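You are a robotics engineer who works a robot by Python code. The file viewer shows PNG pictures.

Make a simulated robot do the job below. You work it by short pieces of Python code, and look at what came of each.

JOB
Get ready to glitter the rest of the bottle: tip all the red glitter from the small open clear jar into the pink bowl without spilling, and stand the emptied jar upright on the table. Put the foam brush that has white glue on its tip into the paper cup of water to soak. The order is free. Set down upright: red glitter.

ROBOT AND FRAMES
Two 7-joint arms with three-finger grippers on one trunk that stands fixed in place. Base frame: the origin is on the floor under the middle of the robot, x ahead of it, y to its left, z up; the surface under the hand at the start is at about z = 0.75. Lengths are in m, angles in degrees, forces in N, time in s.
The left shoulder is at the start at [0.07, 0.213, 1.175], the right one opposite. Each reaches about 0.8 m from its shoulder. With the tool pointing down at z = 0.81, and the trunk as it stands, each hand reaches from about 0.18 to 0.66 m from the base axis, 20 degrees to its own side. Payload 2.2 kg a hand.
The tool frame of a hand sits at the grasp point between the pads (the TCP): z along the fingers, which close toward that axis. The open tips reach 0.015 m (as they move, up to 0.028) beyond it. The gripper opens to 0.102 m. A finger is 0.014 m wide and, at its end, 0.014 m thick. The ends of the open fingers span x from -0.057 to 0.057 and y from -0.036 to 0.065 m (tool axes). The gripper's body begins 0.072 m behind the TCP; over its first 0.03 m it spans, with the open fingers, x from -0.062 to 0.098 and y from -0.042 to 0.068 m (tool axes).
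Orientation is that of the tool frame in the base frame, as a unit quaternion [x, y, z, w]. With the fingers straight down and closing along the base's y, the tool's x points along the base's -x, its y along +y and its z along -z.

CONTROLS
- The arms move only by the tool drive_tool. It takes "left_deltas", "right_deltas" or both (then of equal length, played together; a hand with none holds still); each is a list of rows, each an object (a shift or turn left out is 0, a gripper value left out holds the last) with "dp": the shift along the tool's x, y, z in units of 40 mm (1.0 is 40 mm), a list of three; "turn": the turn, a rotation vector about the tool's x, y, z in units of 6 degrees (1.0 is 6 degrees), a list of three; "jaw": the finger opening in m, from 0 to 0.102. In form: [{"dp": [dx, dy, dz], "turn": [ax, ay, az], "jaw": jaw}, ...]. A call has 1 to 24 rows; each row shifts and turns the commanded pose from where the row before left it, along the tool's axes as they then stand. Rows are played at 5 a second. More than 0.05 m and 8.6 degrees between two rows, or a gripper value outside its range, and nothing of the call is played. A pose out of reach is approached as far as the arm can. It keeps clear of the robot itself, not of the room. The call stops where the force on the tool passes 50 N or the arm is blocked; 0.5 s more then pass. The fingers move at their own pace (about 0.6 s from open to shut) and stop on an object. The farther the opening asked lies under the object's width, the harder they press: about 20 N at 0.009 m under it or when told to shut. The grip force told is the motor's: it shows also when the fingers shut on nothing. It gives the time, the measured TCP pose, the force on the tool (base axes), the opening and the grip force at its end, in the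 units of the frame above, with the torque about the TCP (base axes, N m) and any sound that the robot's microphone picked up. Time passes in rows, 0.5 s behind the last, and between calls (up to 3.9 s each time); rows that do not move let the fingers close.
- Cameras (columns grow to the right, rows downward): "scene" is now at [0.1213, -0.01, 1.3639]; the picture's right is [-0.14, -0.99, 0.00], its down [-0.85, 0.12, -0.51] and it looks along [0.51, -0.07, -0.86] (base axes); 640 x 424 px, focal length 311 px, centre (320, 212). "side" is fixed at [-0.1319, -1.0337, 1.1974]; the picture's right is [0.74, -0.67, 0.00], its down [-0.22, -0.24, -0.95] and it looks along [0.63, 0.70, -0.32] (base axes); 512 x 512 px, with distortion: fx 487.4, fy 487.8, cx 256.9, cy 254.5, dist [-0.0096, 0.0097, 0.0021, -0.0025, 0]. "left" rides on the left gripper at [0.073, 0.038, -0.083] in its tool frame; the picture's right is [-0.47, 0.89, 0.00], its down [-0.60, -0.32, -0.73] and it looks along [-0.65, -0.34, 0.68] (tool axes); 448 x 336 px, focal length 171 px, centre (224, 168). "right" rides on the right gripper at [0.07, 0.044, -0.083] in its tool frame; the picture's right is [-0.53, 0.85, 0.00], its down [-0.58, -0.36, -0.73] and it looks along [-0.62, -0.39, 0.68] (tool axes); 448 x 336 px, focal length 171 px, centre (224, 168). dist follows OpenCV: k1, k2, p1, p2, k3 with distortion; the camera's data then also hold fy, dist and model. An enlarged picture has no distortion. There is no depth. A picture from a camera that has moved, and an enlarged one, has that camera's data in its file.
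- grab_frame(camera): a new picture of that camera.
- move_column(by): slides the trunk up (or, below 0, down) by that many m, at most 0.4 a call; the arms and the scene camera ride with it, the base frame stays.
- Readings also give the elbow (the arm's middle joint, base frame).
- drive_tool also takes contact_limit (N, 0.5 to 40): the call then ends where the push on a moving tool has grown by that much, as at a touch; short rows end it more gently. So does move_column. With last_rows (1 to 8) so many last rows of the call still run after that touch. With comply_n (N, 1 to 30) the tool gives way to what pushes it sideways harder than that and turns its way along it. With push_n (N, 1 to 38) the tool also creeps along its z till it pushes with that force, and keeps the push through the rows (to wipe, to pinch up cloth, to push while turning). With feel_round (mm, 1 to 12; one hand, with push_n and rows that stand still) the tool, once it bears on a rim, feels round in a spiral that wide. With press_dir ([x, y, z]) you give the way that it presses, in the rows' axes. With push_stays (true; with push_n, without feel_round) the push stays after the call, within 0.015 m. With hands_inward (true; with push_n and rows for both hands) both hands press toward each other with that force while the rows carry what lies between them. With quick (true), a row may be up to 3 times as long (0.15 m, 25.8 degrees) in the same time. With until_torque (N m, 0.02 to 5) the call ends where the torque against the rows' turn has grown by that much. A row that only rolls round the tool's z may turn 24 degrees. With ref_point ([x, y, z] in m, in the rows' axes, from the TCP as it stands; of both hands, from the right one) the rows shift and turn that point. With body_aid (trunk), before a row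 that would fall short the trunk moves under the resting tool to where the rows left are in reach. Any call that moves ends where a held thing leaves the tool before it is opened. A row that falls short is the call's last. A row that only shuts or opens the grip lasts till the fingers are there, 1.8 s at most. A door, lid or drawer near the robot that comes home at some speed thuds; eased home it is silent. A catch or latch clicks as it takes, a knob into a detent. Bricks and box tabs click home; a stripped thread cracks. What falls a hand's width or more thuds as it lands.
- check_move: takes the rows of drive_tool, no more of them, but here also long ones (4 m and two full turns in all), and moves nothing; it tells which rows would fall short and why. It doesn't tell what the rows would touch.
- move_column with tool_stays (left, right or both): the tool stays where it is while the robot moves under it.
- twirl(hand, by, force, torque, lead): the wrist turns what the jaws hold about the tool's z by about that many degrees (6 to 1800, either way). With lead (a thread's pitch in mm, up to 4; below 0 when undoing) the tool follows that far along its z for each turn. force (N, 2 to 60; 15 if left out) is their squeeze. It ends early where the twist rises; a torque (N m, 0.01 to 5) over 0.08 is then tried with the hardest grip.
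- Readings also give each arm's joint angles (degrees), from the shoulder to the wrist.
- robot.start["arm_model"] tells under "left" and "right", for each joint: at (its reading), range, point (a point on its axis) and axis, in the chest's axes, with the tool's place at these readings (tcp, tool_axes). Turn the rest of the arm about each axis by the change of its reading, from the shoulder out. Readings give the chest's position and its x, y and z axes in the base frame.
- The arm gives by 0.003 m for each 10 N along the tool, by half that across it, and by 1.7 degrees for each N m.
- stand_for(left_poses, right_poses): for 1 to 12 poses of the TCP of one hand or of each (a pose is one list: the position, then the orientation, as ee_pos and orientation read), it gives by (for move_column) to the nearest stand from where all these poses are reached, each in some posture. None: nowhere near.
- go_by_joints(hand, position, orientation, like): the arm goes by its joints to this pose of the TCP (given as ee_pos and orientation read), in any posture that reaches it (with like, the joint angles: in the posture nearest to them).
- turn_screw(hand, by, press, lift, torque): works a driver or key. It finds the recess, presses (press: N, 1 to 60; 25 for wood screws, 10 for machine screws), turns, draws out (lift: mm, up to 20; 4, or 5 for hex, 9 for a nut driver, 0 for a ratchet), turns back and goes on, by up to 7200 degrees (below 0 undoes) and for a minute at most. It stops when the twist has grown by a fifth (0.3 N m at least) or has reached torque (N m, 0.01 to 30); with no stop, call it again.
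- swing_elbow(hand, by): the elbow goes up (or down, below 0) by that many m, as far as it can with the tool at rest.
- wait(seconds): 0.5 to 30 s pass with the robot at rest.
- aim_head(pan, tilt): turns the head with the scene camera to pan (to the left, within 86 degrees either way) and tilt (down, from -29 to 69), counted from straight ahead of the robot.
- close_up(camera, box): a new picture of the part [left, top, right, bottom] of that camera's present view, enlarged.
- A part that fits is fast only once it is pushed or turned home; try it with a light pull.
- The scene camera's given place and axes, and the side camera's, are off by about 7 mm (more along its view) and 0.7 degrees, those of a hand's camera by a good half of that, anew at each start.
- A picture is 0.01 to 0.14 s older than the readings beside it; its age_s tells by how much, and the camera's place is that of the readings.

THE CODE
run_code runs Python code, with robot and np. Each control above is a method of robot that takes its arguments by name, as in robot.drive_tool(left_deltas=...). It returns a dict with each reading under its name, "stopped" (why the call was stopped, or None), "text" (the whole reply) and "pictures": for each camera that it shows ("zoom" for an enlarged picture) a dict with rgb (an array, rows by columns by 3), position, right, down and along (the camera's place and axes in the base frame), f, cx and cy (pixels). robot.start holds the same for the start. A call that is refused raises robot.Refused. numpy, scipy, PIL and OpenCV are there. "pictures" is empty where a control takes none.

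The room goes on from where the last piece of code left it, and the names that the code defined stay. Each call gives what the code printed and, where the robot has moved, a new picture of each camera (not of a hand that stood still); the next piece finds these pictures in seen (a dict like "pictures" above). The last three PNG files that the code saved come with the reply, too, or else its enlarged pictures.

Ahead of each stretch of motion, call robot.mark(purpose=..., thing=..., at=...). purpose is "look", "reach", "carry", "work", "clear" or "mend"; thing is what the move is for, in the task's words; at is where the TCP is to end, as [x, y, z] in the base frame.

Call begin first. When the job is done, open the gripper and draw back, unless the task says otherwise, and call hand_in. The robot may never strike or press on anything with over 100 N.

Request:
begin()

```text
The code runs in /workdir/runs/start0.
t: 0.0
left_ee_pos: [0.4764, -0.0339, 1.0914]
left_orientation: [-0.002, 1.0, 0.0, 0.0]
left_force: [-0.1, -0.4, 0.1]
left_torque: [-0.02, 0.0, 0.01]
left_finger_gap: 0.0999
left_grip_force: 0.0
left_joint angles: [106.9, 6.2, -88.6, 76.0, -74.4, 97.0, -109.0]
left_elbow: [0.3633, 0.2171, 1.2673]
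right_ee_pos: [0.3461, -0.4773, 1.1261]
right_orientation: [0.0, 1.0, 0.0, 0.0]
right_force: [-0.3, -0.1, 0.0]
right_torque: [0.0, 0.03, 0.03]
right_finger_gap: 0.0994
right_grip_force: 0.0
right_joint angles: [13.4, 105.7, 4.0, 100.4, 108.8, -104.2, 11.5]
right_elbow: [0.0781, -0.5032, 1.2634]
trunk travel left (down, up): [-0.713, 0.227]
chest position: [0.0001, -0.0002, 1.1745]
chest axes: [[1.0, 0.0, 0.0], [0.0, 1.0, 0.0], [0.0, 0.0, 1.0]]
head pan, tilt: [-8.0, 59.0]
at 0 s; pictures: scene, right, left, side
```

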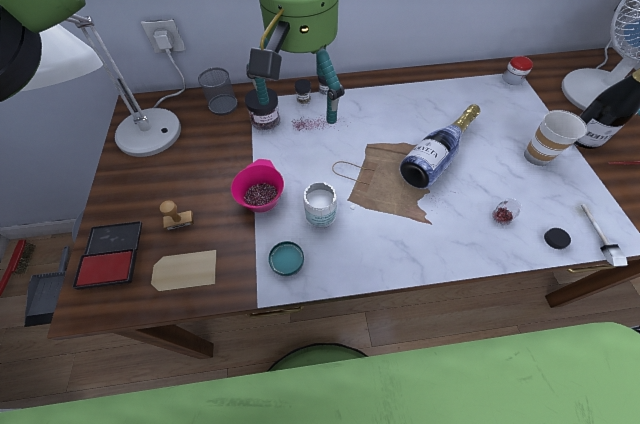

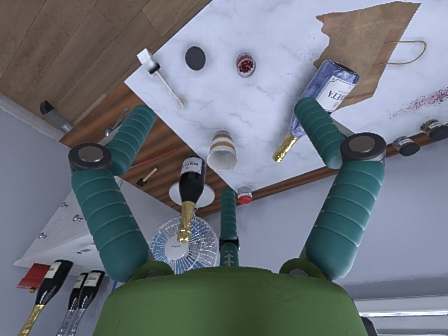

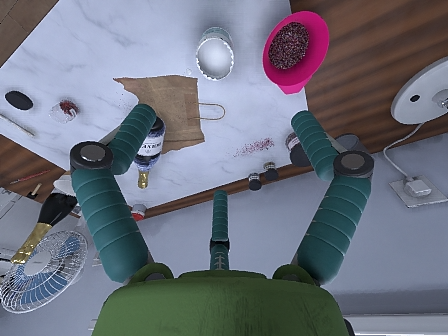

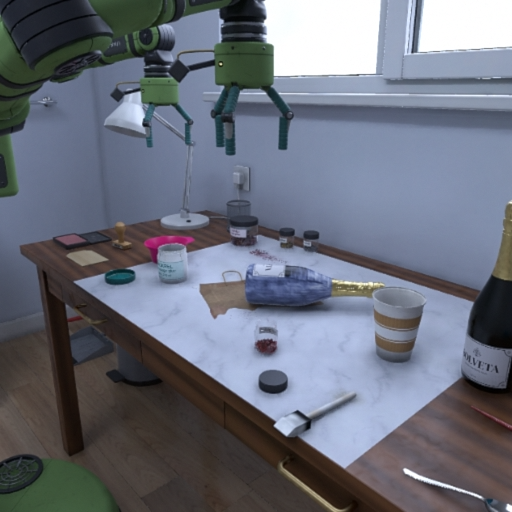

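```python
import json
from PIL import Image
S=robot.start
print(S.keys())
print(S['arm_model'])
for k,p in S['pictures'].items():
    print(k,{a:(np.round(b,4).tolist() if a!='rgb' else b.shape) if not isinstance(b,str) else b for a,b in p.items()})
def save(p,name):
    Image.fromarray(np.asarray(p['rgb']).astype(np.uint8)).save(name)
Z={}
def zoom(cam,box,name):
    r=robot.close_up(camera=cam,box=box); p=r['pictures']['zoom']; Z[name]=p; save(p,name+'.png')
    print(name,{a:(np.round(b,4).tolist() if a!='rgb' else b.shape) if not isinstance(b,str) else b for a,b in p.items()})
    return p
zoom('scene',[470,170,640,283],'s1');
zoom('side',[230,300,380,450],'d1');
zoom('scene',[210,140,360,240],'s2');
```

```text
dict_keys(['stopped', 'text', 't', 'left_ee_pos', 'left_orientation', 'left_force', 'left_torque', 'left_finger_gap', 'left_grip_force', 'left_joint angles', 'left_elbow', 'right_ee_pos', 'right_orientation', 'right_force', 'right_torque', 'right_finger_gap', 'right_grip_force', 'right_joint angles', 'right_elbow', 'trunk travel left (down, up)', 'chest position', 'chest axes', 'head pan, tilt', 'pictures', 'arm_model'])
{'left': {'at': [106.87, 6.21, -88.63, 75.95, -74.42, 97.02, -109.02], 'range': [[-66.0, 170.0], [-23.0, 147.0], [-147.0, 147.0], [2.0, 144.0], [-164.0, 164.0], [-115.0, 115.0], [-172.0, 172.0]], 'point': [[0.07, 0.1462, 0.0], [0.07, 0.2133, 0.0], [0.1561, 0.2231, 0.0261], [0.3597, 0.2173, 0.0885], [0.4145, 0.1437, 0.1071], [0.4759, -0.0338, 0.1304], [0.4759, -0.0338, 0.0754]], 'axis': [[0.0, -1.0, 0.0], [-0.2901, 0.0, 0.957], [-0.9514, -0.1082, -0.2884], [0.2925, -0.0238, -0.956], [-0.3246, 0.9379, -0.1227], [0.945, 0.3271, 0.0001], [-0.0003, 0.0004, 1.0]], 'slides': [False, False, False, False, False, False, False], 'tcp': [0.476, -0.0339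, -0.0831], 'tool_axes': [[-1.0, -0.0012, -0.0003], [-0.0012, 1.0, -0.0004], [0.0003, -0.0004, -1.0]]}, 'right': {'at': [13.45, 105.68, 3.99, 100.45, 108.82, -104.16, 11.49], 'range': [[-66.0, 170.0], [-23.0, 147.0], [-147.0, 147.0], [2.0, 144.0], [-164.0, 164.0], [-115.0, 115.0], [-172.0, 172.0]], 'point': [[0.07, -0.1462, 0.0], [0.07, -0.2133, 0.0], [0.0643, -0.3004, 0.0238], [0.0785, -0.5031, 0.0878], [0.1663, -0.513, 0.1186], [0.3462, -0.4765, 0.1649], [0.3462, -0.4765, 0.1099]], 'axis': [[0.0, -1.0, 0.0], [-0.9726, 0.0, -0.2325], [-0.0629, -0.9628, 0.2629], [-0.2911, 0.2697, 0.9179], [0.9502, 0.1931, 0.2446], [0.1992, -0.98, -0.0005], [-0.0001, 0.0004, -1.0]], 'slides': [False, False, False, False, False, False, False], 'tcp': [0.3462, -0.4764, -0.0486], 'tool_axes': [[-1.0, 0.0, 0.0001], [0.0, 1.0, 0.0004], [-0.0001, 0.0004, -1.0]]}}
scene {'position': [0.1213, -0.01, 1.3639], 'right': [-0.1388, -0.9903, 0.0], 'down': [-0.8492, 0.119, -0.5146], 'along': [0.5096, -0.0714, -0.8575], 'f': 311.1, 'cx': 320.0, 'cy': 212.0, 'age_s': 0.041, 'rgb': (424, 640, 3)}
right {'position': [0.2757, -0.4315, 1.2103], 'right': [0.5354, 0.8446, -0.0001], 'down': [0.5765, -0.3654, 0.7309], 'along': [0.6172, -0.3912, -0.6825], 'f': 171.1, 'cx': 224.0, 'cy': 168.0, 'age_s': 0.027, 'rgb': (336, 448, 3)}
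left {'position': [0.4036, 0.0032, 1.1743], 'right': [0.464, 0.8858, 0.001], 'down': [0.6036, -0.317, 0.7315], 'along': [0.6483, -0.3389, -0.6818], 'f': 171.1, 'cx': 224.0, 'cy': 168.0, 'age_s': 0.036, 'rgb': (336, 448, 3)}
side {'position': [-0.1319, -1.0337, 1.1974], 'right': [0.7449, -0.6672, 0.0], 'down': [-0.2156, -0.2407, -0.9463], 'along': [0.6314, 0.7049, -0.3232], 'f': 487.4, 'cx': 256.9, 'cy': 254.5, 'fy': 487.8, 'dist': [-0.0096, 0.0097, 0.0021, -0.0025, 0.0], 'model': 'radial', 'age_s': 0.027, 'rgb': (512, 512, 3)}
s1 {'position': [0.1213, -0.01, 1.3639], 'right': [-0.1388, -0.9903, 0.0], 'down': [-0.8492, 0.119, -0.5146], 'along': [0.5096, -0.0714, -0.8575], 'f': 1167.4, 'cx': -560.7, 'cy': 157.6, 'age_s': 0.041, 'rgb': (424, 640, 3)}
d1 {'position': [-0.1319, -1.0337, 1.1974], 'right': [0.7449, -0.6672, 0.0], 'down': [-0.2156, -0.2407, -0.9463], 'along': [0.6314, 0.7049, -0.3232], 'f': 1659.8, 'cx': 91.4, 'cy': -154.0, 'age_s': 0.027, 'rgb': (512, 512, 3)}
s2 {'position': [0.1213, -0.01, 1.3639], 'right': [-0.1388, -0.9903, 0.0], 'down': [-0.8492, 0.119, -0.5146], 'along': [0.5096, -0.0714, -0.8575], 'f': 1319.1, 'cx': 468.4, 'cy': 305.3, 'age_s': 0.041, 'rgb': (424, 640, 3)}
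at 0 s; pictures: s1.png, d1.png, s2.png
```

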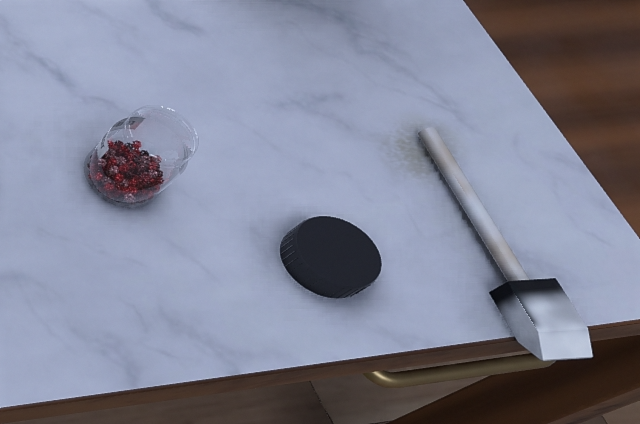

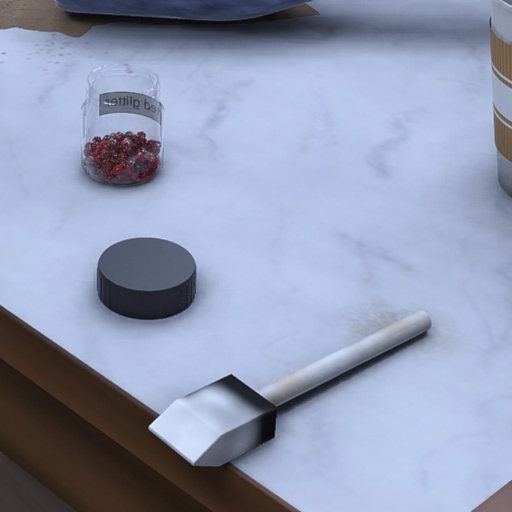

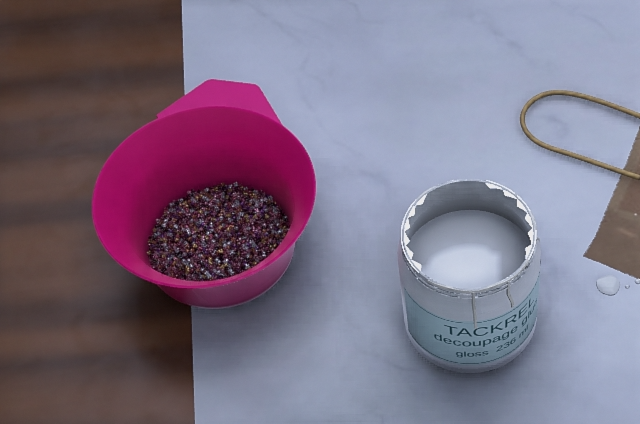

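```python
zoom('scene',[490,85,640,185],'s3');
zoom('side',[340,260,450,370],'d2');
zoom('side',[125,210,215,300],'d3');
```

```text
s3 {'position': [0.1213, -0.01, 1.3639], 'right': [-0.1388, -0.9903, 0.0], 'down': [-0.8492, 0.119, -0.5146], 'along': [0.5096, -0.0714, -0.8575], 'f': 1319.1, 'cx': -716.8, 'cy': 538.5, 'age_s': 0.041, 'rgb': (424, 640, 3)}
d2 {'position': [-0.1319, -1.0337, 1.1974], 'right': [0.7449, -0.6672, 0.0], 'down': [-0.2156, -0.2407, -0.9463], 'along': [0.6314, 0.7049, -0.3232], 'f': 2254.3, 'cx': -384.8, 'cy': -23.5, 'age_s': 0.027, 'rgb': (512, 512, 3)}
d3 {'position': [-0.1319, -1.0337, 1.1974], 'right': [0.7449, -0.6672, 0.0], 'down': [-0.2156, -0.2407, -0.9463], 'along': [0.6314, 0.7049, -0.3232], 'f': 2775.8, 'cx': 750.1, 'cy': 253.3, 'age_s': 0.027, 'rgb': (512, 512, 3)}
at 0 s; pictures: s3.png, d2.png, d3.png
```

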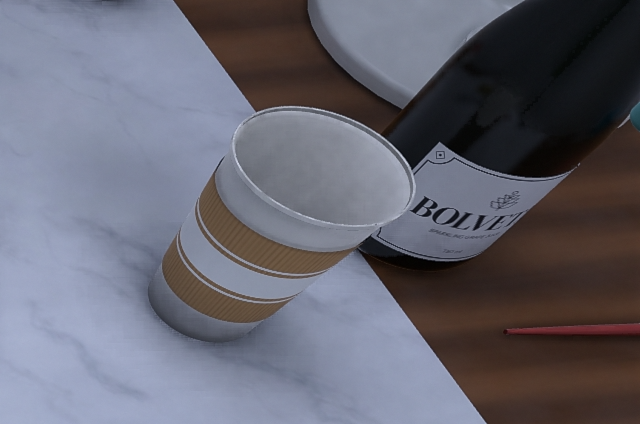

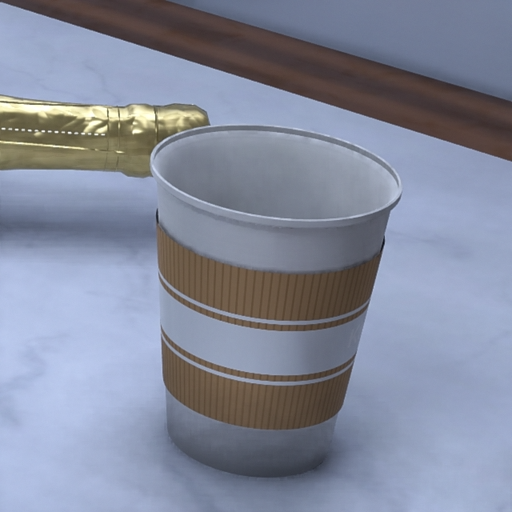

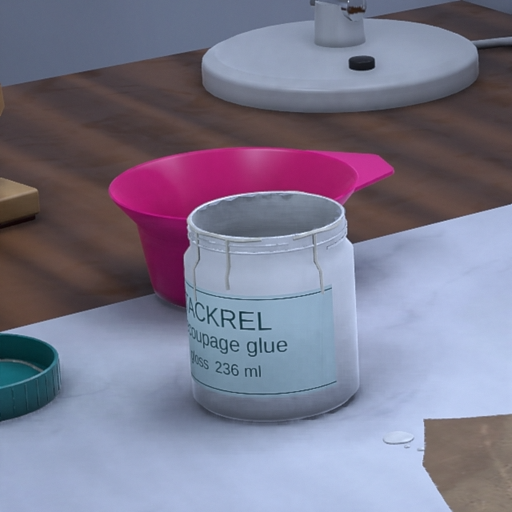

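```python
zoom('right',[120,30,280,150],'r1');
zoom('right',[130,110,270,215],'r2');
zoom('left',[180,0,340,120],'l1');
```

```text
r1 {'position': [0.2757, -0.4315, 1.2103], 'right': [0.5354, 0.8446, -0.0001], 'down': [0.5765, -0.3654, 0.7309], 'along': [0.6172, -0.3912, -0.6825], 'f': 479.1, 'cx': 291.2, 'cy': 386.4, 'age_s': 0.027, 'rgb': (336, 448, 3)}
r2 {'position': [0.2757, -0.4315, 1.2103], 'right': [0.5354, 0.8446, -0.0001], 'down': [0.5765, -0.3654, 0.7309], 'along': [0.6172, -0.3912, -0.6825], 'f': 547.6, 'cx': 300.8, 'cy': 185.6, 'age_s': 0.027, 'rgb': (336, 448, 3)}
l1 {'position': [0.4036, 0.0032, 1.1743], 'right': [0.464, 0.8858, 0.001], 'down': [0.6036, -0.317, 0.7315], 'along': [0.6483, -0.3389, -0.6818], 'f': 479.1, 'cx': 123.2, 'cy': 470.4, 'age_s': 0.036, 'rgb': (336, 448, 3)}
at 0 s; pictures: r1.png, r2.png, l1.png
```

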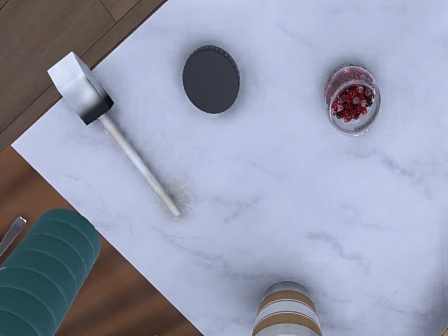

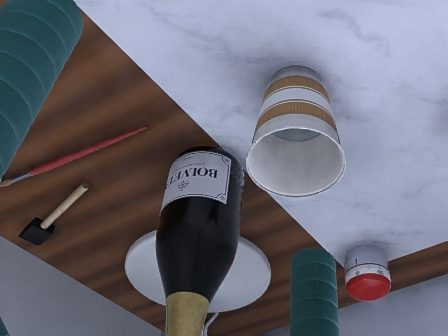

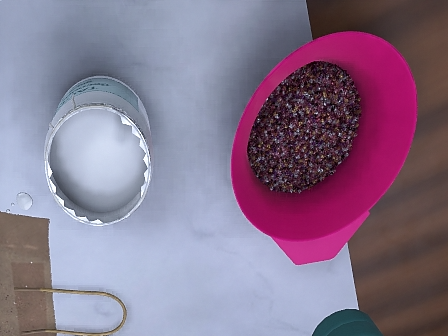

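```python
from scipy.spatial.transform import Rotation as Rot, Slerp
from scipy.optimize import least_squares
def ray(p,u,v):
    d=np.array(p['along'])+np.array(p['right'])*(u-p['cx'])/p['f']+np.array(p['down'])*(v-p['cy'])/p.get('fy',p['f'])
    return np.array(p['position']),d/np.linalg.norm(d)
def onz(p,u,v,z):
    o,d=ray(p,u,v); return o+d*(z-o[2])/d[2]
def proj(p,X):
    X=np.atleast_2d(X)-np.array(p['position']); a=X@np.array(p['along'])
    return np.stack([p['cx']+p['f']*(X@np.array(p['right']))/a,p['cy']+p.get('fy',p['f'])*(X@np.array(p['down']))/a],-1)
def tri(*obs):
    A=np.zeros((3,3));b=np.zeros(3);R=[]
    for n,u,v in obs:
        o,d=ray(Z[n] if isinstance(n,str) else n,u,v); M=np.eye(3)-np.outer(d,d);A+=M;b+=M@o;R.append((o,M))
    X=np.linalg.solve(A,b)
    return np.round(X,4),[round(float(np.linalg.norm(M@(X-o))),4) for o,M in R]
print('lid top',tri(('s1',338,257),('d1',147,264),('r1',211,82)))
print('handle end',tri(('s1',427,131),('d1',427,321),('r1',177,214)))
print('handle base',tri(('s1',518,280),('d1',266,398),('r1',103,117)))
print('tip1',tri(('s1',542,360),('d1',149,428),('r1',72,52)))
print('tip2',tri(('s1',592,357),('d1',194,465),('r1',48,71)))
print('hb1',tri(('s1',508,281),('d1',231,374),('r1',107,96)))
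print('hb2',tri(('s1',556,278),('d1',276,406),('r1',80,118)))
print('jar rim',tri(('s1',162,138),('d1',123,78),('r1',355,107)))
print('cup rim',tri(('s3',323,166),('d2',276,174),('r2',296,157)))
print('glue rim',tri(('s2',468,236),('d3',266,215),('l1',98,164)))
print('bowl rim',tri(('s2',204,197),('d3',234,184),('l1',324,136)))
zoom('scene',[480,190,540,230],'sj');
zoom('side',[236,308,296,368],'dj');
zoom('right',[215,42,275,87],'rj');
```

```text
lid top (array([ 0.3377, -0.5514,  0.7647]), [0.005, 0.0039, 0.0031])
handle end (array([ 0.412 , -0.6576,  0.755 ]), [0.0069, 0.0047, 0.0036])
handle base (array([ 0.3111, -0.6496,  0.7586]), [0.0058, 0.003, 0.004])
tip1 (array([ 0.264 , -0.6321,  0.7594]), [0.0066, 0.0053, 0.0028])
tip2 (array([ 0.262 , -0.6596,  0.7592]), [0.0068, 0.0053, 0.0032])
hb1 (array([ 0.3051, -0.6334,  0.7659]), [0.0093, 0.004, 0.0078])
hb2 (array([ 0.3033, -0.6624,  0.7668]), [0.0081, 0.0038, 0.0052])
jar rim (array([ 0.4065, -0.4586,  0.8028]), [0.0049, 0.0032, 0.0032])
cup rim (array([ 0.5646, -0.6235,  0.8601]), [0.0088, 0.0032, 0.0072])
glue rim (array([ 0.4729, -0.0545,  0.8306]), [0.0062, 0.0054, 0.0035])
bowl rim (array([0.5352, 0.077 , 0.8014]), [0.0076, 0.0047, 0.0054])
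sj {'position': [0.1213, -0.01, 1.3639], 'right': [-0.1388, -0.9903, 0.0], 'down': [-0.8492, 0.119, -0.5146], 'along': [0.5096, -0.0714, -0.8575], 'f': 3297.8, 'cx': -1694.0, 'cy': 233.2, 'age_s': 0.041, 'rgb': (424, 640, 3)}
dj {'position': [-0.1319, -1.0337, 1.1974], 'right': [0.7449, -0.6672, 0.0], 'down': [-0.2156, -0.2407, -0.9463], 'along': [0.6314, 0.7049, -0.3232], 'f': 4156.2, 'cx': 177.9, 'cy': -455.1, 'age_s': 0.027, 'rgb': (512, 512, 3)}
rj {'position': [0.2757, -0.4315, 1.2103], 'right': [0.5354, 0.8446, -0.0001], 'down': [0.5765, -0.3654, 0.7309], 'along': [0.6172, -0.3912, -0.6825], 'f': 1277.7, 'cx': 67.2, 'cy': 940.8, 'age_s': 0.027, 'rgb': (336, 448, 3)}
at 0 s; pictures: sj.png, dj.png, rj.png
```

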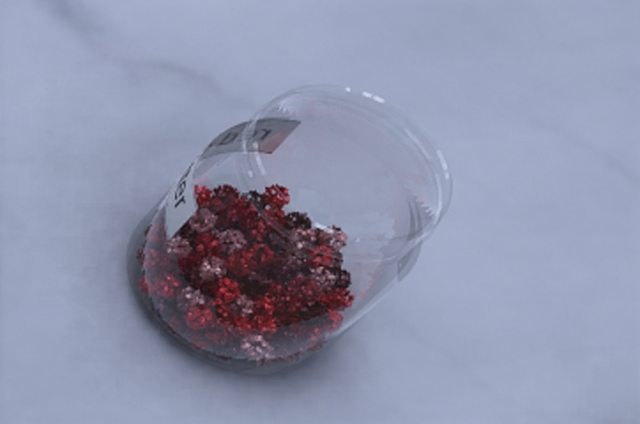

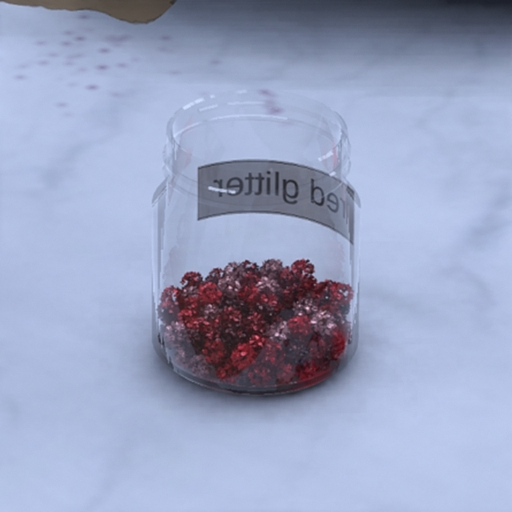

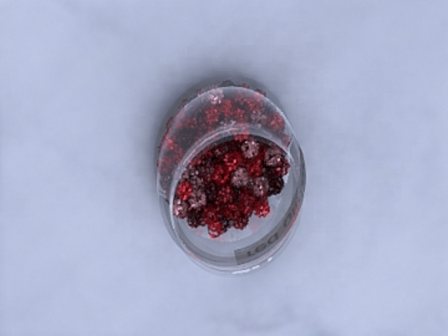

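```python
zoom('side',[150,0,320,170],'dg');
zoom('side',[205,75,300,170],'dg2');
zoom('scene',[210,0,410,133],'sg');
```

```text
dg {'position': [-0.1319, -1.0337, 1.1974], 'right': [0.7449, -0.6672, 0.0], 'down': [-0.2156, -0.2407, -0.9463], 'along': [0.6314, 0.7049, -0.3232], 'f': 1457.4, 'cx': 320.4, 'cy': 764.8, 'age_s': 0.027, 'rgb': (512, 512, 3)}
dg2 {'position': [-0.1319, -1.0337, 1.1974], 'right': [0.7449, -0.6672, 0.0], 'down': [-0.2156, -0.2407, -0.9463], 'along': [0.6314, 0.7049, -0.3232], 'f': 2611.3, 'cx': 278.7, 'cy': 964.5, 'age_s': 0.027, 'rgb': (512, 512, 3)}
sg {'position': [0.1213, -0.01, 1.3639], 'right': [-0.1388, -0.9903, 0.0], 'down': [-0.8492, 0.119, -0.5146], 'along': [0.5096, -0.0714, -0.8575], 'f': 991.8, 'cx': 351.9, 'cy': 675.8, 'age_s': 0.041, 'rgb': (424, 640, 3)}
at 0 s; pictures: dg.png, dg2.png, sg.png
```

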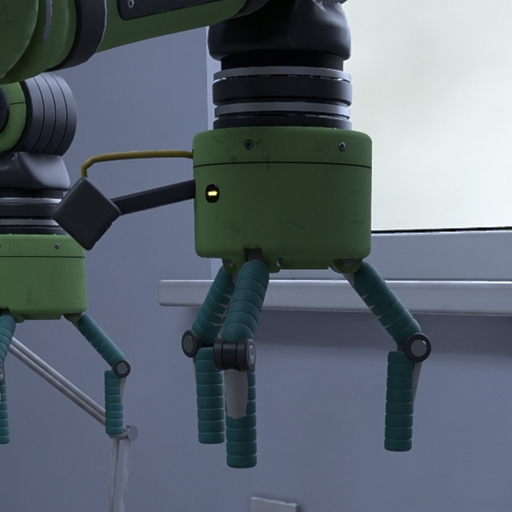

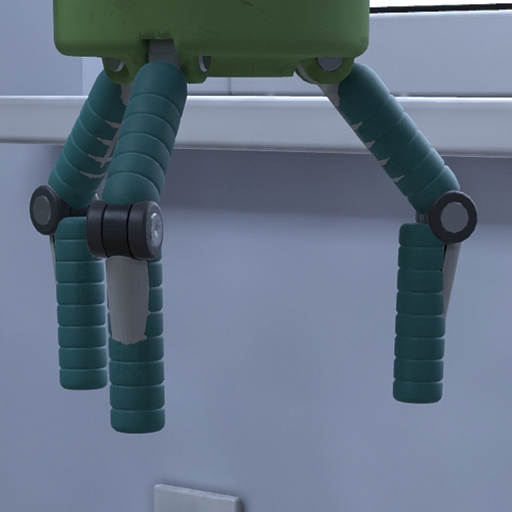

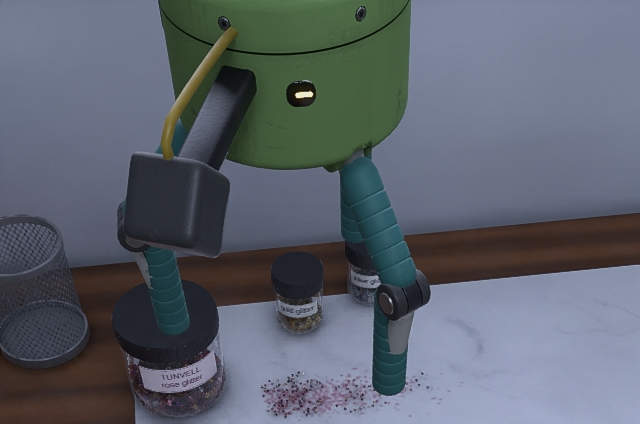

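```python
camof={'s':'scene','d':'side','r':'right','l':'left'}
pts={
'lid':[('s1',338,257),('d1',147,264),('r1',211,82)],
'hend':[('s1',427,131),('d1',427,321),('r1',177,214)],
'tip1':[('s1',542,360),('d1',149,428),('r1',72,52)],
'tip2':[('s1',592,357),('d1',194,465),('r1',48,71)],
'jar':[('sj',347,174),('dj',258,131),('rj',233,205)],
'cup':[('s3',323,166),('d2',276,174),('r2',296,156)],
'glue':[('s2',468,236),('d3',266,215),('l1',98,164)],
'bowl':[('s2',204,197),('d3',234,184),('l1',324,136)],
'tab1':[('s2',210,80),('l1',335,258)],
'tab2':[('s2',258,84),('d3',394,171),('l1',296,265)],
'drop':[('s2',607,285),('d3',398,437),('l1',24,201)],
'pcorner':[('s2',584,256),('d3',424,419),('l1',49,219)],
}
def fingertip(pos,q,gap,ang,reach):
    rho=gap/2+0.007
    return np.array(pos)+Rot.from_quat(q).apply([rho*np.cos(np.radians(ang)),rho*np.sin(np.radians(ang)),reach])
known=[('dg2',417,400,fingertip(S['right_ee_pos'],S['right_orientation'],.0997,210,.016)),
('dg2',137,431,fingertip(S['right_ee_pos'],S['right_orientation'],.0997,330,.016)),
('dg2',83,387,fingertip(S['right_ee_pos'],S['right_orientation'],.0997,90,.016)),
('sg',389,384,fingertip(S['left_ee_pos'],S['left_orientation'],.0997,330,.016)),
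('sg',173,325,fingertip(S['left_ee_pos'],S['left_orientation'],.0997,90,.016))]
def corr(p,c):
    q=dict(p); R=Rot.from_rotvec(c[3:]); q['position']=np.array(p['position'])+c[:3]
    for k in('right','down','along'): q[k]=R.apply(p[k])
    return q
names=list(pts); cs='sdrl'
def res(x):
    C={c:x[6*i:6*i+6] for i,c in enumerate(cs)}; P=x[24:].reshape(-1,3); r=[]
    for n,X in zip(names,P):
        for z,u,v in pts[n]:
            p=corr(Z[z],C[z[0]]); dist=np.linalg.norm(X-p['position'])
            r+=list((proj(p,X)[0]-[u,v])/p['f']*dist/0.001)
    for z,u,v,X in known:
        p=corr(Z[z],C[z[0]]); dist=np.linalg.norm(X-p['position'])
        r+=list((proj(p,X)[0]-[u,v])/p['f']*dist/0.001)
    for c in cs:
        k=1 if c in 'sd' else .55
        r+=list(C[c][:3]/(.005*k))+list(C[c][3:]/(np.radians(.5)*k))
    r.append((P[names.index('drop')][2]-P[names.index('hend')][2]+.0035)/.001)
    return np.array(r)
x0=np.r_[np.zeros(24),np.concatenate([tri(*pts[n])[0] for n in names])]
so=least_squares(res,x0); C0={c:so.x[6*i:6*i+6] for i,c in enumerate(cs)}
cov=np.linalg.inv(so.jac.T@so.jac); sd=np.sqrt(np.diag(cov))
print(so.cost)
for c in cs: print(c,np.round(C0[c][:3],4),np.round(np.degrees(C0[c][3:]),2))
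P0=dict(zip(names,so.x[24:].reshape(-1,3)))
for n,s in zip(names,sd[24:].reshape(-1,3)): print(n,np.round(P0[n],4),np.round(s,4))
print(np.round(so.fun,1))
```

```text
30.36440945018918
s [0.0027 0.0028 0.0023] [0.35 0.63 0.17]
d [ 0.007   0.0009 -0.0054] [ 0.18 -0.31  0.15]
r [-0.0012  0.0004  0.0048] [ 0.   -0.34 -0.12]
l [ 0.0003 -0.0014 -0.0044] [-0.01  0.21 -0.2 ]
lid [ 0.3399 -0.5502  0.7624] [0.0019 0.0019 0.0017]
hend [ 0.4143 -0.6564  0.7531] [0.0021 0.0021 0.0019]
tip1 [ 0.2658 -0.6312  0.7578] [0.002  0.0021 0.0018]
tip2 [ 0.2637 -0.6588  0.7578] [0.0021 0.0022 0.0018]
jar [ 0.4106 -0.458   0.7991] [0.0017 0.0016 0.0016]
cup [ 0.5677 -0.6224  0.8585] [0.0019 0.002  0.0019]
glue [ 0.4726 -0.0524  0.8308] [0.0017 0.0012 0.002 ]
bowl [0.5339 0.079  0.8017] [0.0022 0.0017 0.0027]
tab1 [0.6236 0.0738 0.7898] [0.005  0.0021 0.0067]
tab2 [0.6067 0.0449 0.8022] [0.0025 0.0016 0.0027]
drop [ 0.4834 -0.1303  0.7497] [0.0018 0.0013 0.0019]
pcorner [ 0.5038 -0.1207  0.7495] [0.0019 0.0013 0.0022]
[-0.3 -2.  -0.7  0.7 -0.9 -0.9  0.2 -0.5  0.5 -0.1  0.1 -1.   0.4  0.9
  0.5 -0.3  0.7  0.2  0.   0.9  0.5 -0.5  0.2  0.3  0.4 -1.2 -0.1  0.7
  0.2 -0.7 -0.6  1.1 -0.9  0.2 -0.7  2.7 -0.   0.1 -0.1 -0.  -0.   0.2
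 -0.9  0.9 -2.   0.2 -0.5  1.9 -0.1 -0.  -0.1  0.   1.  -0.4  1.4 -0.6
  0.7 -1.8  0.2  0.   0.4 -0.1  0.2 -0.4 -0.4 -0.   0.6 -0.2 -0.3 -0.4
 -1.   0.2  0.2 -0.5  0.8  0.3 -0.3  0.3  0.3 -0.5  0.5  0.6  0.5  0.7
  1.3  0.3  1.4  0.2 -1.1  0.4 -0.6  0.3 -0.4  0.1  1.7  0.  -1.2 -0.4
  0.1 -0.5 -1.6 -0.   0.8 -0.7  0.1]
at 0 s; pictures: none, as the robot has not moved
```

```python
def ZC(n): return corr(Z[n],C0[n[0]])
def circ(n,uv,z):
    P=np.array([onz(ZC(n),u,v,z)[:2] for u,v in uv])
    s=least_squares(lambda c:np.linalg.norm(P-c[:2],axis=1)-c[2],[*P.mean(0),.03]); return np.round(s.x,4),np.round(s.fun,4)
print('cup',circ('s3',[(232,148),(283,106),(415,188),(360,229),(270,203),(370,128)],.8585))
print('cup',circ('d2',[(151,160),(402,188),(260,125),(295,222)],.8585))
print('cup',circ('r2',[(246,163),(346,160),(296,197),(296,116)],.8585))
print('cup base',circ('d2',[(167,425),(200,461),(255,477),(310,470),(331,445)],.7495))
print('cup base',circ('s3',[(148,292),(165,322),(215,342),(245,334)],.7495))
print('bowl',circ('s2',[(92,210),(316,183),(215,106),(195,288),(125,138),(285,250)],.8017))
print('bowl',circ('l1',[(231,170),(417,100),(355,31),(293,240),(385,190),(265,85)],.8017))
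print('bowl base',circ('s2',[(165,294),(210,308),(260,296),(293,258)],.7495))
for z in(.755,.765,.775): print('content',z,circ('l1',[(247,150),(361,105),(320,61),(290,193),(340,162),(270,90)],z), circ('s2',[(148,250),(175,200),(228,183),(275,198),(289,225)],z))
print('jar rim',circ('dj',[(167,128),(349,133),(258,90),(258,173)],.799),circ('sj',[(245,150),(325,85),(451,190),(375,263),(415,120)],.799))
print('jar base',circ('dj',[(156,345),(185,378),(256,394),(325,380),(357,348)],.7495),circ('sj',[(130,265),(160,330),(250,372),(320,352)],.7495))
print('handle', onz(ZC('r1'),103,117,.757),onz(ZC('r1'),177,214,.754),onz(ZC('s1'),517,278,.757),onz(ZC('s1'),427,131,.754))
zoom('side',[268,380,363,445],'db');zoom('right',[130,42,200,114],'rb');zoom('right',[200,125,250,175],'rc')
```

```text
cup (array([ 0.5691, -0.6231,  0.0456]), array([-0.0006, -0.0002, -0.0005, -0.0003,  0.0008,  0.0007]))
cup (array([ 0.5709, -0.6209,  0.0451]), array([-0.0003, -0.0003,  0.0003,  0.0003]))
cup (array([ 0.5684, -0.6223,  0.0487]), array([-0.0028, -0.0028,  0.0029,  0.0026]))
cup base (array([ 0.5679, -0.623 ,  0.0304]), array([ 0.0001, -0.0003,  0.0005, -0.0003,  0.0001]))
cup base (array([ 0.5675, -0.6225,  0.0299]), array([-0.,  0., -0.,  0.]))
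bowl (array([0.5377, 0.0781, 0.058 ]), array([-0.0001,  0.0006, -0.0005,  0.0002,  0.0003, -0.0006]))
bowl (array([0.5399, 0.0763, 0.0571]), array([ 0.0012,  0.0005,  0.0007, -0.    , -0.0007, -0.0017]))
bowl base (array([0.541 , 0.0783, 0.0429]), array([ 0.0001, -0.0003,  0.0003, -0.0001]))
content 0.755 (array([0.5398, 0.0762, 0.039 ]), array([ 0.0006,  0.0007,  0.0005,  0.0005, -0.0011, -0.0012])) (array([0.5381, 0.0774, 0.0394]), array([ 0.0002, -0.0002, -0.0003,  0.0009, -0.0006]))
content 0.765 (array([0.5365, 0.0744, 0.0381]), array([ 0.0006,  0.0007,  0.0005,  0.0004, -0.0011, -0.0011])) (array([0.5313, 0.076 , 0.0388]), array([ 0.0002, -0.0002, -0.0003,  0.0008, -0.0005]))
content 0.775 (array([0.5332, 0.0726, 0.0371]), array([ 0.0006,  0.0007,  0.0005,  0.0004, -0.0011, -0.0011])) (array([0.5245, 0.0747, 0.0381]), array([ 0.0002, -0.0002, -0.0003,  0.0008, -0.0005]))
jar rim (array([ 0.412 , -0.4567,  0.0192]), array([-0.0001, -0.0001,  0.0001,  0.0001])) (array([ 0.41  , -0.4577,  0.0205]), array([-0.0005,  0.0003, -0.001 ,  0.0007,  0.0006]))
jar base (array([ 0.4114, -0.4573,  0.0214]), array([-0.    , -0.    ,  0.0002, -0.0002,  0.0001])) (array([ 0.4112, -0.4597,  0.0211]), array([-0.0001,  0.0002, -0.0002,  0.0001]))
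handle [ 0.31151512 -0.64810409  0.757     ] [ 0.41468571 -0.65664792  0.754     ] [ 0.31384951 -0.64767052  0.757     ] [ 0.41354877 -0.6549903   0.754     ]
db {'position': [-0.1319, -1.0337, 1.1974], 'right': [0.7449, -0.6672, 0.0], 'down': [-0.2156, -0.2407, -0.9463], 'along': [0.6314, 0.7049, -0.3232], 'f': 2620.1, 'cx': -60.1, 'cy': -592.3, 'age_s': 0.027, 'rgb': (512, 512, 3)}
rb {'position': [0.2757, -0.4315, 1.2103], 'right': [0.5354, 0.8446, -0.0001], 'down': [0.5765, -0.3654, 0.7309], 'along': [0.6172, -0.3912, -0.6825], 'f': 798.6, 'cx': 499.3, 'cy': 588.0, 'age_s': 0.027, 'rgb': (336, 448, 3)}
rc {'position': [0.2757, -0.4315, 1.2103], 'right': [0.5354, 0.8446, -0.0001], 'down': [0.5765, -0.3654, 0.7309], 'along': [0.6172, -0.3912, -0.6825], 'f': 1149.9, 'cx': 217.3, 'cy': 289.0, 'age_s': 0.027, 'rgb': (336, 448, 3)}
at 0 s; pictures: db.png, rb.png, rc.png
```

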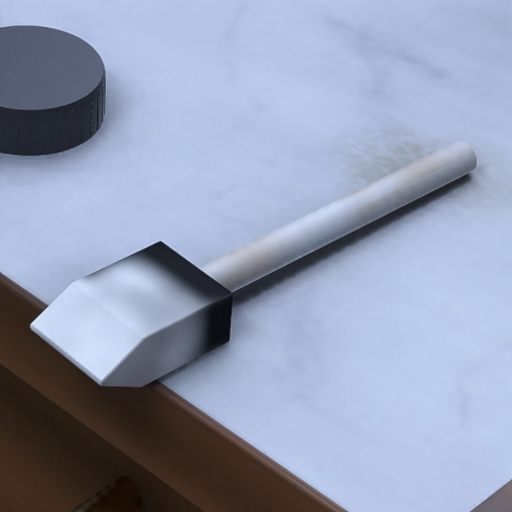

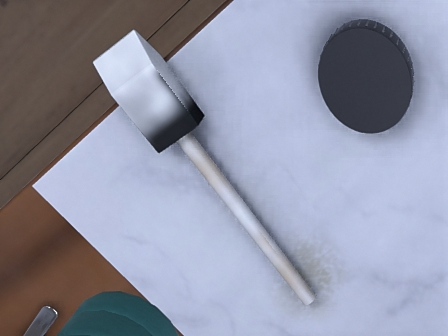

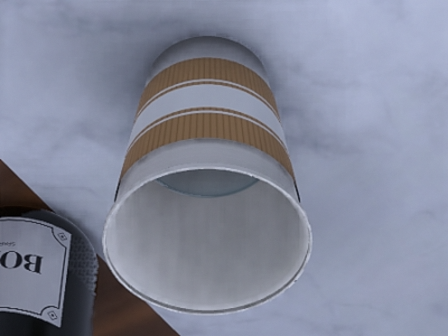

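```python
AM=S['arm_model']['right']
def fk(q,chest=np.array([0,0,1.1745])):
    R=np.eye(3);t=np.zeros(3);P=[]
    for a,p,q0,qi in zip(AM['axis'],AM['point'],AM['at'],q):
        P.append(R@np.array(p)+t+chest)
        Ri=Rot.from_rotvec(np.array(a)/np.linalg.norm(a)*np.radians(qi-q0)).as_matrix(); p=np.array(p)
        t=R@(p-Ri@p)+t; R=R@Ri
    return R@np.array(AM['tcp'])+t+chest,Rot.from_matrix(R@np.array(AM['tool_axes']).T),np.array(P)
lo,hi=np.array(AM['range']).T
def ik(p,R,q0,chest=np.array([0,0,1.1745])):
    def f(q):
        a,b,_=fk(q,chest); return np.r_[(a-p)*1000,np.degrees((b*R.inv()).as_rotvec())*3,(q-q0)*.02]
    s=least_squares(f,np.clip(q0,lo+1e-3,hi-1e-3),bounds=(lo,hi)); return s.x,np.linalg.norm(s.fun[:6])
def Rz(a): return Rot.from_euler('z',a,degrees=True)
def ori(az,pitch,down):
    """tool z at azimuth az, pitch below level; 'down' = angle in tool xy of the lower side"""
    a,b=np.radians([az,pitch]); z=np.array([np.cos(a)*np.cos(b),np.sin(a)*np.cos(b),-np.sin(b)])
    x=np.array([-np.sin(a),np.cos(a),0]); y=np.cross(z,x)
    return Rot.from_matrix(np.c_[x,y,z])*Rz(270-down)
def torows(p,R,poses):
    rows=[]
    for e in poses:
        p2,R2=np.array(e[0]),e[1]
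        r={'dp':(R.inv().apply(p2-p)/.04).tolist(),'turn':(np.degrees((R.inv()*R2).as_rotvec())/6).tolist()}
        if len(e)>2 and e[2] is not None: r['jaw']=float(e[2])
        rows.append(r);p,R=p2,R2
    return rows
cur=[np.array(S['right_ee_pos']),Rot.from_quat(S['right_orientation'])]
def sim(way,q,p,R,chest=np.array([0,0,1.1745])):
    for e in way:
        p2,R2=np.array(e[0]),e[1]; sl=Slerp([0,1],Rot.concatenate([R,R2])); m=0
        for s in np.linspace(0,1,7)[1:]:
            q,er=ik(p+(p2-p)*s,sl(s),q,chest); m=max(m,er)
        print(np.round(p2,3),np.round(q),round(m,1),'elbow',np.round(fk(q,chest)[2][3],2),'wrist',np.round(fk(q,chest)[2][5],2)); p,R=p2,R2
q0=np.array(S['right_joint angles'])
for th in (300,240):
    way=[([.39,-.654,.84],ori(-4.4,90,th)),([.39,-.654,.779],ori(-4.4,90,th)),([.42,-.64,.92],ori(-8,75,th)),([.55,-.615,1.03],ori(-20,10,th)),([.56,-.62,.885],ori(-20,15,th)),
     ([.45,-.57,.94],ori(-15,20,th)),([.33,-.458,.83],ori(0,22,270)),([.40,-.458,.795],ori(0,22,270)),([.40,-.44,.92],ori(0,22,270)),([.51,.11,.9],ori(25,22,270)),([.52,.11,.86],ori(25,10,180)),([.52,.10,.86],ori(25,0,115))]
    print(th); sim(way,q0,*cur)
    print(robot.check_move(right_deltas=torows(*cur,way))['text'])
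```

```text
300
[ 0.39  -0.654  0.84 ] [ 36.  66. -25.  45.  67. -86.  32.] 0.0 elbow [ 0.17 -0.48  1.08] wrist [ 0.39 -0.65  1.05]
[ 0.39  -0.654  0.779] [ 39.  59. -27.  31.  64. -78.  26.] 0.0 elbow [ 0.2  -0.46  1.06] wrist [ 0.39 -0.65  0.99]
[ 0.42 -0.64  0.92] [ 17.  80. -13.  67.  83. -76.  47.] 0.0 elbow [ 0.11 -0.51  1.13] wrist [ 0.37 -0.63  1.13]
[ 0.55  -0.615  1.03 ] [ 129.   92. -147.   92.  -19.  -21.  172.] 2.8 elbow [ 0.09 -0.52  1.16] wrist [ 0.35 -0.54  1.07]
[ 0.56  -0.62   0.885] [  6.  63. -18.  71. -36. -10. 166.] 11.3 elbow [ 0.11 -0.48  1.03] wrist [ 0.37 -0.55  0.94]
[ 0.45 -0.57  0.94] [-66.  69.  43. 107. -16. -17. 156.] 0.0 elbow [-0.   -0.5   1.12] wrist [ 0.26 -0.52  1.01]
[ 0.33  -0.458  0.83 ] [-60.  39.  28. 114. -20.   5. 157.] 0.0 elbow [-0.11 -0.41  1.04] wrist [ 0.13 -0.46  0.91]
[ 0.4   -0.458  0.795] [-41.  45.  14. 102. -20.   1. 157.] 0.0 elbow [-0.05 -0.43  1.  ] wrist [ 0.2  -0.46  0.87]
[ 0.4  -0.44  0.92] [-66.  56.  38. 126.  -3. -13. 157.] 0.0 elbow [-0.06 -0.47  1.09] wrist [ 0.2  -0.44  1.  ]
[0.51 0.11 0.9 ] [ 16.  -1. -50. 104. -21. -55. 124.] 0.0 elbow [ 0.17 -0.19  0.89] wrist [0.33 0.03 0.98]
[0.52 0.11 0.86] [ -5. -22. -23.  91.  -8. -16. 165.] 0.0 elbow [ 0.07 -0.09  0.9 ] wrist [0.33 0.02 0.9 ]
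[0.52 0.1  0.86] [ -4. -17. -25.  86.  56.   0. 172.] 0.0 elbow [ 0.08 -0.12  0.89] wrist [0.33 0.01 0.86]
right hand would fall short: row 10, 11, 12 (row 10: the arm would meet the robot's body; short by 0.083 m and 4.0 degrees; another posture of the arm reaches the last pose; with body_aid the robot looks for a place from which the rows are in reach)
240
[ 0.39  -0.654  0.84 ] [ 36.  66. -23.  45.  66. -87.  92.] 0.0 elbow [ 0.17 -0.48  1.08] wrist [ 0.39 -0.65  1.05]
[ 0.39  -0.654  0.779] [ 39.  59. -25.  31.  62. -79.  85.] 0.0 elbow [ 0.2  -0.46  1.06] wrist [ 0.39 -0.65  0.99]
[ 0.42 -0.64  0.92] [ 16.  79. -10.  67.  81. -77. 107.] 0.0 elbow [ 0.11 -0.51  1.12] wrist [ 0.37 -0.63  1.13]
[ 0.55  -0.615  1.03 ] [ 141.  100. -147.   91.   32.  -14.  172.] 26.4 elbow [ 0.07 -0.51  1.13] wrist [ 0.34 -0.56  1.1 ]
[ 0.56  -0.62   0.885] [  90.   69. -146.   71.  130.   37.  111.] 41.4 elbow [ 0.19 -0.49  1.15] wrist [ 0.37 -0.55  0.94]
[ 0.45 -0.57  0.94] [  95.  105. -126.  107.  147.   20.   60.] 0.0 elbow [ 0.01 -0.51  1.15] wrist [ 0.26 -0.52  1.01]
[ 0.33  -0.458  0.83 ] [  79.  102. -147.  114.   97.   45.   66.] 0.0 elbow [ 0.02 -0.51  1.16] wrist [ 0.13 -0.46  0.91]
[ 0.4   -0.458  0.795] [  75.   82. -147.  102.  110.   53.   69.] 0.0 elbow [ 0.12 -0.51  1.14] wrist [ 0.2  -0.46  0.87]
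[ 0.4  -0.44  0.92] [  77.  109. -122.  126.  127.   26.   40.] 0.0 elbow [-0.01 -0.51  1.18] wrist [ 0.2  -0.44  1.  ]
[0.51 0.11 0.9 ] [ 42.  12. -78. 104. 164.  65. -22.] 0.1 elbow [ 0.28 -0.25  0.96] wrist [0.33 0.03 0.98]
[0.52 0.11 0.86] [  7.  -4. -44.  91. 137.  27.  45.] 0.0 elbow [ 0.13 -0.17  0.88] wrist [0.33 0.02 0.9 ]
[0.52 0.1  0.86] [ -4. -17. -25.  86. 155.  -0.  73.] 0.0 elbow [ 0.08 -0.12  0.89] wrist [0.33 0.01 0.86]
right hand would fall short: row 10, 11, 12 (row 10: the arm would meet the robot's body; short by 0.023 m and 1.0 degrees; another posture of the arm reaches the last pose; with body_aid the robot looks for a place from which the rows are in reach)
at 0 s; pictures: scene, side
```

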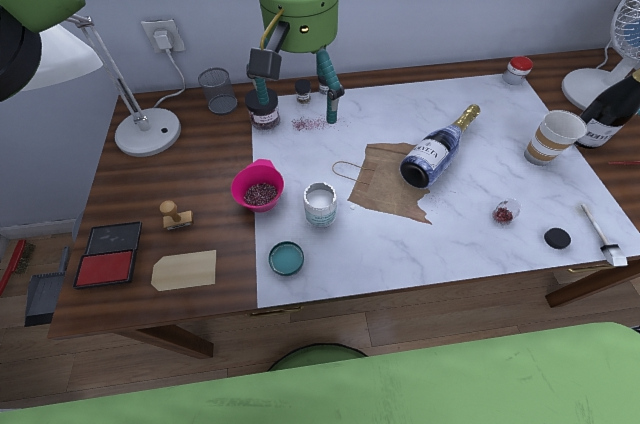

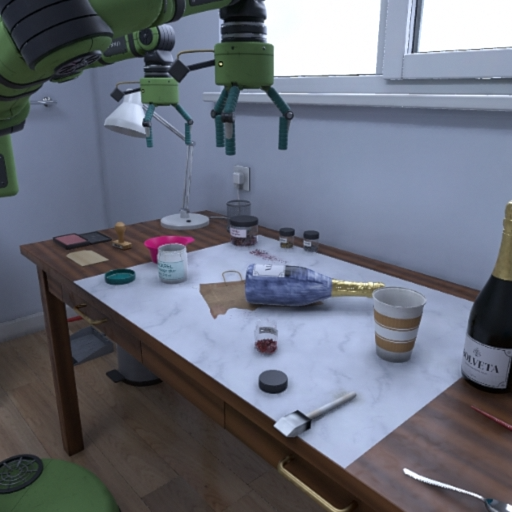

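```python
def ik_e(p,R,ez,sgn,chest=np.array([0,0,1.1745])):
    best=None
    for q5 in (-100,0,100):
      for q7 in(-100,50):
        qs=np.array([40,45,-50,90,q5,40*sgn,q7.__float__()])
        def f(q):
            a,b,P=fk(q,chest); return np.r_[(a-p)*1000,np.degrees((b*R.inv()).as_rotvec())*3,(P[3][2]-ez)*300]
        s=least_squares(f,qs,max_nfev=40)
        q=(s.x+180)%360-180
        if np.linalg.norm(s.fun[:6])<1:
            if q[5]*sgn<0: q[4]+=180;q[6]+=180;q[5]*=-1;q=(q+180)%360-180
            return q
    return None
for nm,p,R in [('cup0',[.55,-.62,.885],ori(0,15,300)),('cup-25',[.55,-.62,.885],ori(-25,15,300)),('cup20',[.55,-.62,.885],ori(20,15,300)),
   ('jar0',[.40,-.458,.797],ori(0,20,270)),('jar-20',[.40,-.458,.797],ori(-20,20,270)),('jar15',[.40,-.458,.797],ori(15,20,270)),
   ('mid',[.46,-.2,.92],ori(20,20,270)),
   ('b0',[.51,.11,.88],ori(30,20,270)),('b90',[.52,.09,.86],ori(30,10,180)),('b155',[.52,.08,.86],ori(30,0,115))]:
    print(nm)
    for ez in (.98,1.03,1.08,1.13):
        q=ik_e(np.array(p),R,ez,1)
        if q is not None: print('  ',ez,np.round(q),np.round(fk(q)[2][3],2),'OK' if np.all((q>lo)&(q<hi)) else 'lim')
```

```text
cup0
   0.98 [ 11.  46.  20.  54. -74.  39. 163.] [ 0.14 -0.44  0.98] OK
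   1.03 [  9.  61. -11.  54. -25.  27. 143.] [ 0.12 -0.47  1.03] OK
   1.08 [ 27.  72. -55.  54.  31.  27. 112.] [ 0.14 -0.49  1.08] OK
   1.13 [  79.   70. -138.   54.   79.   42.   94.] [ 0.18 -0.49  1.13] OK
cup-25
   0.98 [   1.   49.    6.   76. -175.   15.  -74.] [ 0.1  -0.44  0.98] lim
   1.03 [  2.  62. -14.  76. 153.  18. -23.] [ 0.1  -0.48  1.03] OK
   1.08 [ 19.  73. -47.  76. 141.  25.   7.] [ 0.12 -0.5   1.08] OK
   1.13 [  71.   76. -115.   76.  139.   35.   30.] [ 0.16 -0.5   1.13] OK
cup20
jar0
   0.98 [ -39.   39.   18.  102.  -57.    6. -171.] [-0.05 -0.41  0.98] OK
   1.03 [-44.  54.   7. 102.  78.  13.  65.] [-0.03 -0.46  1.03] OK
   1.08 [-44.  71.  -8. 102.  95.  30.  62.] [ 0.02 -0.5   1.08] OK
   1.13 [  60.   83. -131.  102.  107.   53.   69.] [ 0.11 -0.51  1.13] OK
jar-20
   0.98 [-38.  42.   6. 110. 136.  28.   2.] [-0.04 -0.42  0.98] OK
   1.03 [-37.  59.  -8. 110. 129.  42.  24.] [-0.   -0.47  1.03] OK
   1.08 [-17.  76. -42. 110. 131.  57.  41.] [ 0.06 -0.5   1.08] OK
   1.13 [  82.   68. -159.  110.  141.   78.   64.] [ 0.19 -0.49  1.13] lim
jar15
   0.98 [-35.  41.  21.  91. -48.  29. 176.] [-0.04 -0.42  0.98] lim
   1.03 [-41.  55.  10.  91.  -3.  22. 143.] [-0.02 -0.46  1.03] OK
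   1.08 [-43.  71.  -5.  91.  46.  28. 106.] [ 0.02 -0.5   1.08] OK
   1.13 [  51.   85. -120.   91.   79.   48.   89.] [ 0.1  -0.51  1.13] OK
mid
   0.98 [ -13.   52.  -17.  135. -177.   35.  -48.] [ 0.05 -0.45  0.98] lim
   1.03 [ -1.  65. -33. 135. 167.  37. -22.] [ 0.09 -0.48  1.03] lim
   1.08 [ 27.  73. -67. 135. 155.  41.  -1.] [ 0.13 -0.49  1.08] OK
   1.13 [  74.   73. -119.  135.  147.   48.   17.] [ 0.18 -0.49  1.13] OK
b0
   0.98 [ 49.  15. -89. 101. 162.  58. -11.] [ 0.3  -0.27  0.98] OK
   1.03 [  62.   14. -104.  101.  165.   62.    4.] [ 0.33 -0.26  1.03] lim
   1.08 [  74.   10. -117.  101.  168.   65.   19.] [ 0.36 -0.24  1.08] lim
   1.13 [  85.    2. -130.  101.  173.   67.   34.] [ 0.37 -0.2   1.13] lim
b90
   0.98 [ 50.  18. -97.  95. 141.  54.  99.] [ 0.29 -0.28  0.98] OK
   1.03 [  63.   14. -115.   95.  147.   63.  114.] [ 0.33 -0.26  1.03] OK
   1.08 [  75.    7. -131.   95.  154.   70.  128.] [ 0.36 -0.23  1.08] OK
   1.13 [  86.   -6. -147.   95.  164.   77.  145.] [ 0.37 -0.17  1.13] OK
b155
   0.98 [  50.   17. -104.   90.  125.   58. -179.] [ 0.29 -0.28  0.98] lim
   1.03 [  64.   11. -123.   90.  135.   70. -168.] [ 0.33 -0.25  1.03] OK
   1.08 [  76.    1. -142.   90.  148.   81. -154.] [ 0.36 -0.2   1.08] OK
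   1.13 [  87.  -21. -166.   90.  170.   91. -130.] [ 0.35 -0.1   1.13] lim
at 0 s; pictures: none, as the robot has not moved
```

```python
th=120
way=[([.39,-.654,.86],ori(-4.4,90,th)),([.39,-.654,.779],ori(-4.4,90,th)),([.41,-.66,.90],ori(-12,80,th)),([.48,-.66,.99],ori(-30,45,th)),([.555,-.618,1.02],ori(-35,10,th)),([.555,-.618,.885],ori(-35,15,th)),
     ([.46,-.55,.93],ori(-30,15,140)),([.39,-.49,.91],ori(-20,18,210)),([.34,-.455,.83],ori(-5,20,270)),([.405,-.458,.797],ori(-5,20,270)),([.41,-.44,.90],ori(0,20,270)),([.44,-.2,.92],ori(25,20,262)),([.51,.11,.9],ori(30,20,245)),([.52,.10,.86],ori(30,10,180)),([.52,.08,.86],ori(30,0,120)),([.52,.08,.86],ori(30,0,90))]
sim(way,q0,*cur)
r=robot.check_move(right_deltas=torows(*cur,way));print(r)
```

```text
[ 0.39  -0.654  0.86 ] [  38.   69.  -27.   48.   69.  -88. -146.] 0.0 elbow [ 0.16 -0.49  1.09] wrist [ 0.39 -0.65  1.07]
[ 0.39  -0.654  0.779] [  40.   59.  -29.   31.   66.  -78. -154.] 0.0 elbow [ 0.2  -0.47  1.06] wrist [ 0.39 -0.65  0.99]
[ 0.41 -0.66  0.9 ] [  30.   75.  -21.   57.   76.  -82. -135.] 0.0 elbow [ 0.14 -0.5   1.11] wrist [ 0.37 -0.65  1.11]
[ 0.48 -0.66  0.99] [ 14.  98. -30.  85.  73. -35. -83.] 0.0 elbow [ 0.09 -0.51  1.21] wrist [ 0.35 -0.58  1.14]
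[ 0.555 -0.618  1.02 ] [ 20.  82. -35.  94.  -9. -43. -20.] 0.0 elbow [ 0.11 -0.51  1.13] wrist [ 0.38 -0.5   1.06]
[ 0.555 -0.618  0.885] [ 17.  67. -37.  78. -24. -36. -13.] 0.0 elbow [ 0.13 -0.48  1.05] wrist [ 0.39 -0.5   0.94]
[ 0.46 -0.55  0.93] [  1.  94. -45. 113. -27. -56.  -9.] 0.0 elbow [ 0.09 -0.52  1.18] wrist [ 0.28 -0.45  0.99]
[ 0.39 -0.49  0.91] [-13. 104. -51. 126. -43. -65. -64.] 0.0 elbow [ 0.1  -0.51  1.22] wrist [ 0.2  -0.42  0.98]
[ 0.34  -0.455  0.83 ] [ -24.   94.  -53.  115.  -70.  -63. -116.] 0.0 elbow [ 0.08 -0.52  1.17] wrist [ 0.14 -0.44  0.9 ]
[ 0.405 -0.458  0.797] [ -15.   82.  -47.  104.  -68.  -46. -122.] 0.0 elbow [ 0.07 -0.51  1.11] wrist [ 0.21 -0.44  0.87]
[ 0.41 -0.44  0.9 ] [ -14.  104.  -49.  122.  -62.  -51. -117.] 0.0 elbow [ 0.1  -0.51  1.22] wrist [ 0.21 -0.44  0.97]
[ 0.44 -0.2   0.92] [  15.   77.  -57.  136.  -28.  -34. -172.] 0.0 elbow [ 0.11 -0.5   1.09] wrist [ 0.26 -0.28  0.99]
[0.51 0.11 0.9 ] [  49.   16.  -86.  104.  -15.  -60. -170.] 0.0 elbow [ 0.3  -0.27  0.98] wrist [0.34 0.01 0.97]
[0.52 0.1  0.86] [  20.   10.  -60.   94.  -40.  -34. -116.] 0.0 elbow [ 0.19 -0.24  0.9 ] wrist [ 0.34 -0.01  0.9 ]
[0.52 0.08 0.86] [  1.  -4. -32.  90. -37.  -3. -86.] 0.0 elbow [ 0.1  -0.18  0.88] wrist [ 0.34 -0.03  0.86]
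[0.52 0.08 0.86] [  0.  -5. -31.  90. -22.  -3. -72.] 0.0 elbow [ 0.1  -0.17  0.88] wrist [ 0.34 -0.03  0.86]
{'stopped': None, 'text': 'every row is in reach', 'every row is in reach': '', 'pictures': {}}
at 0 s; pictures: scene, side
```

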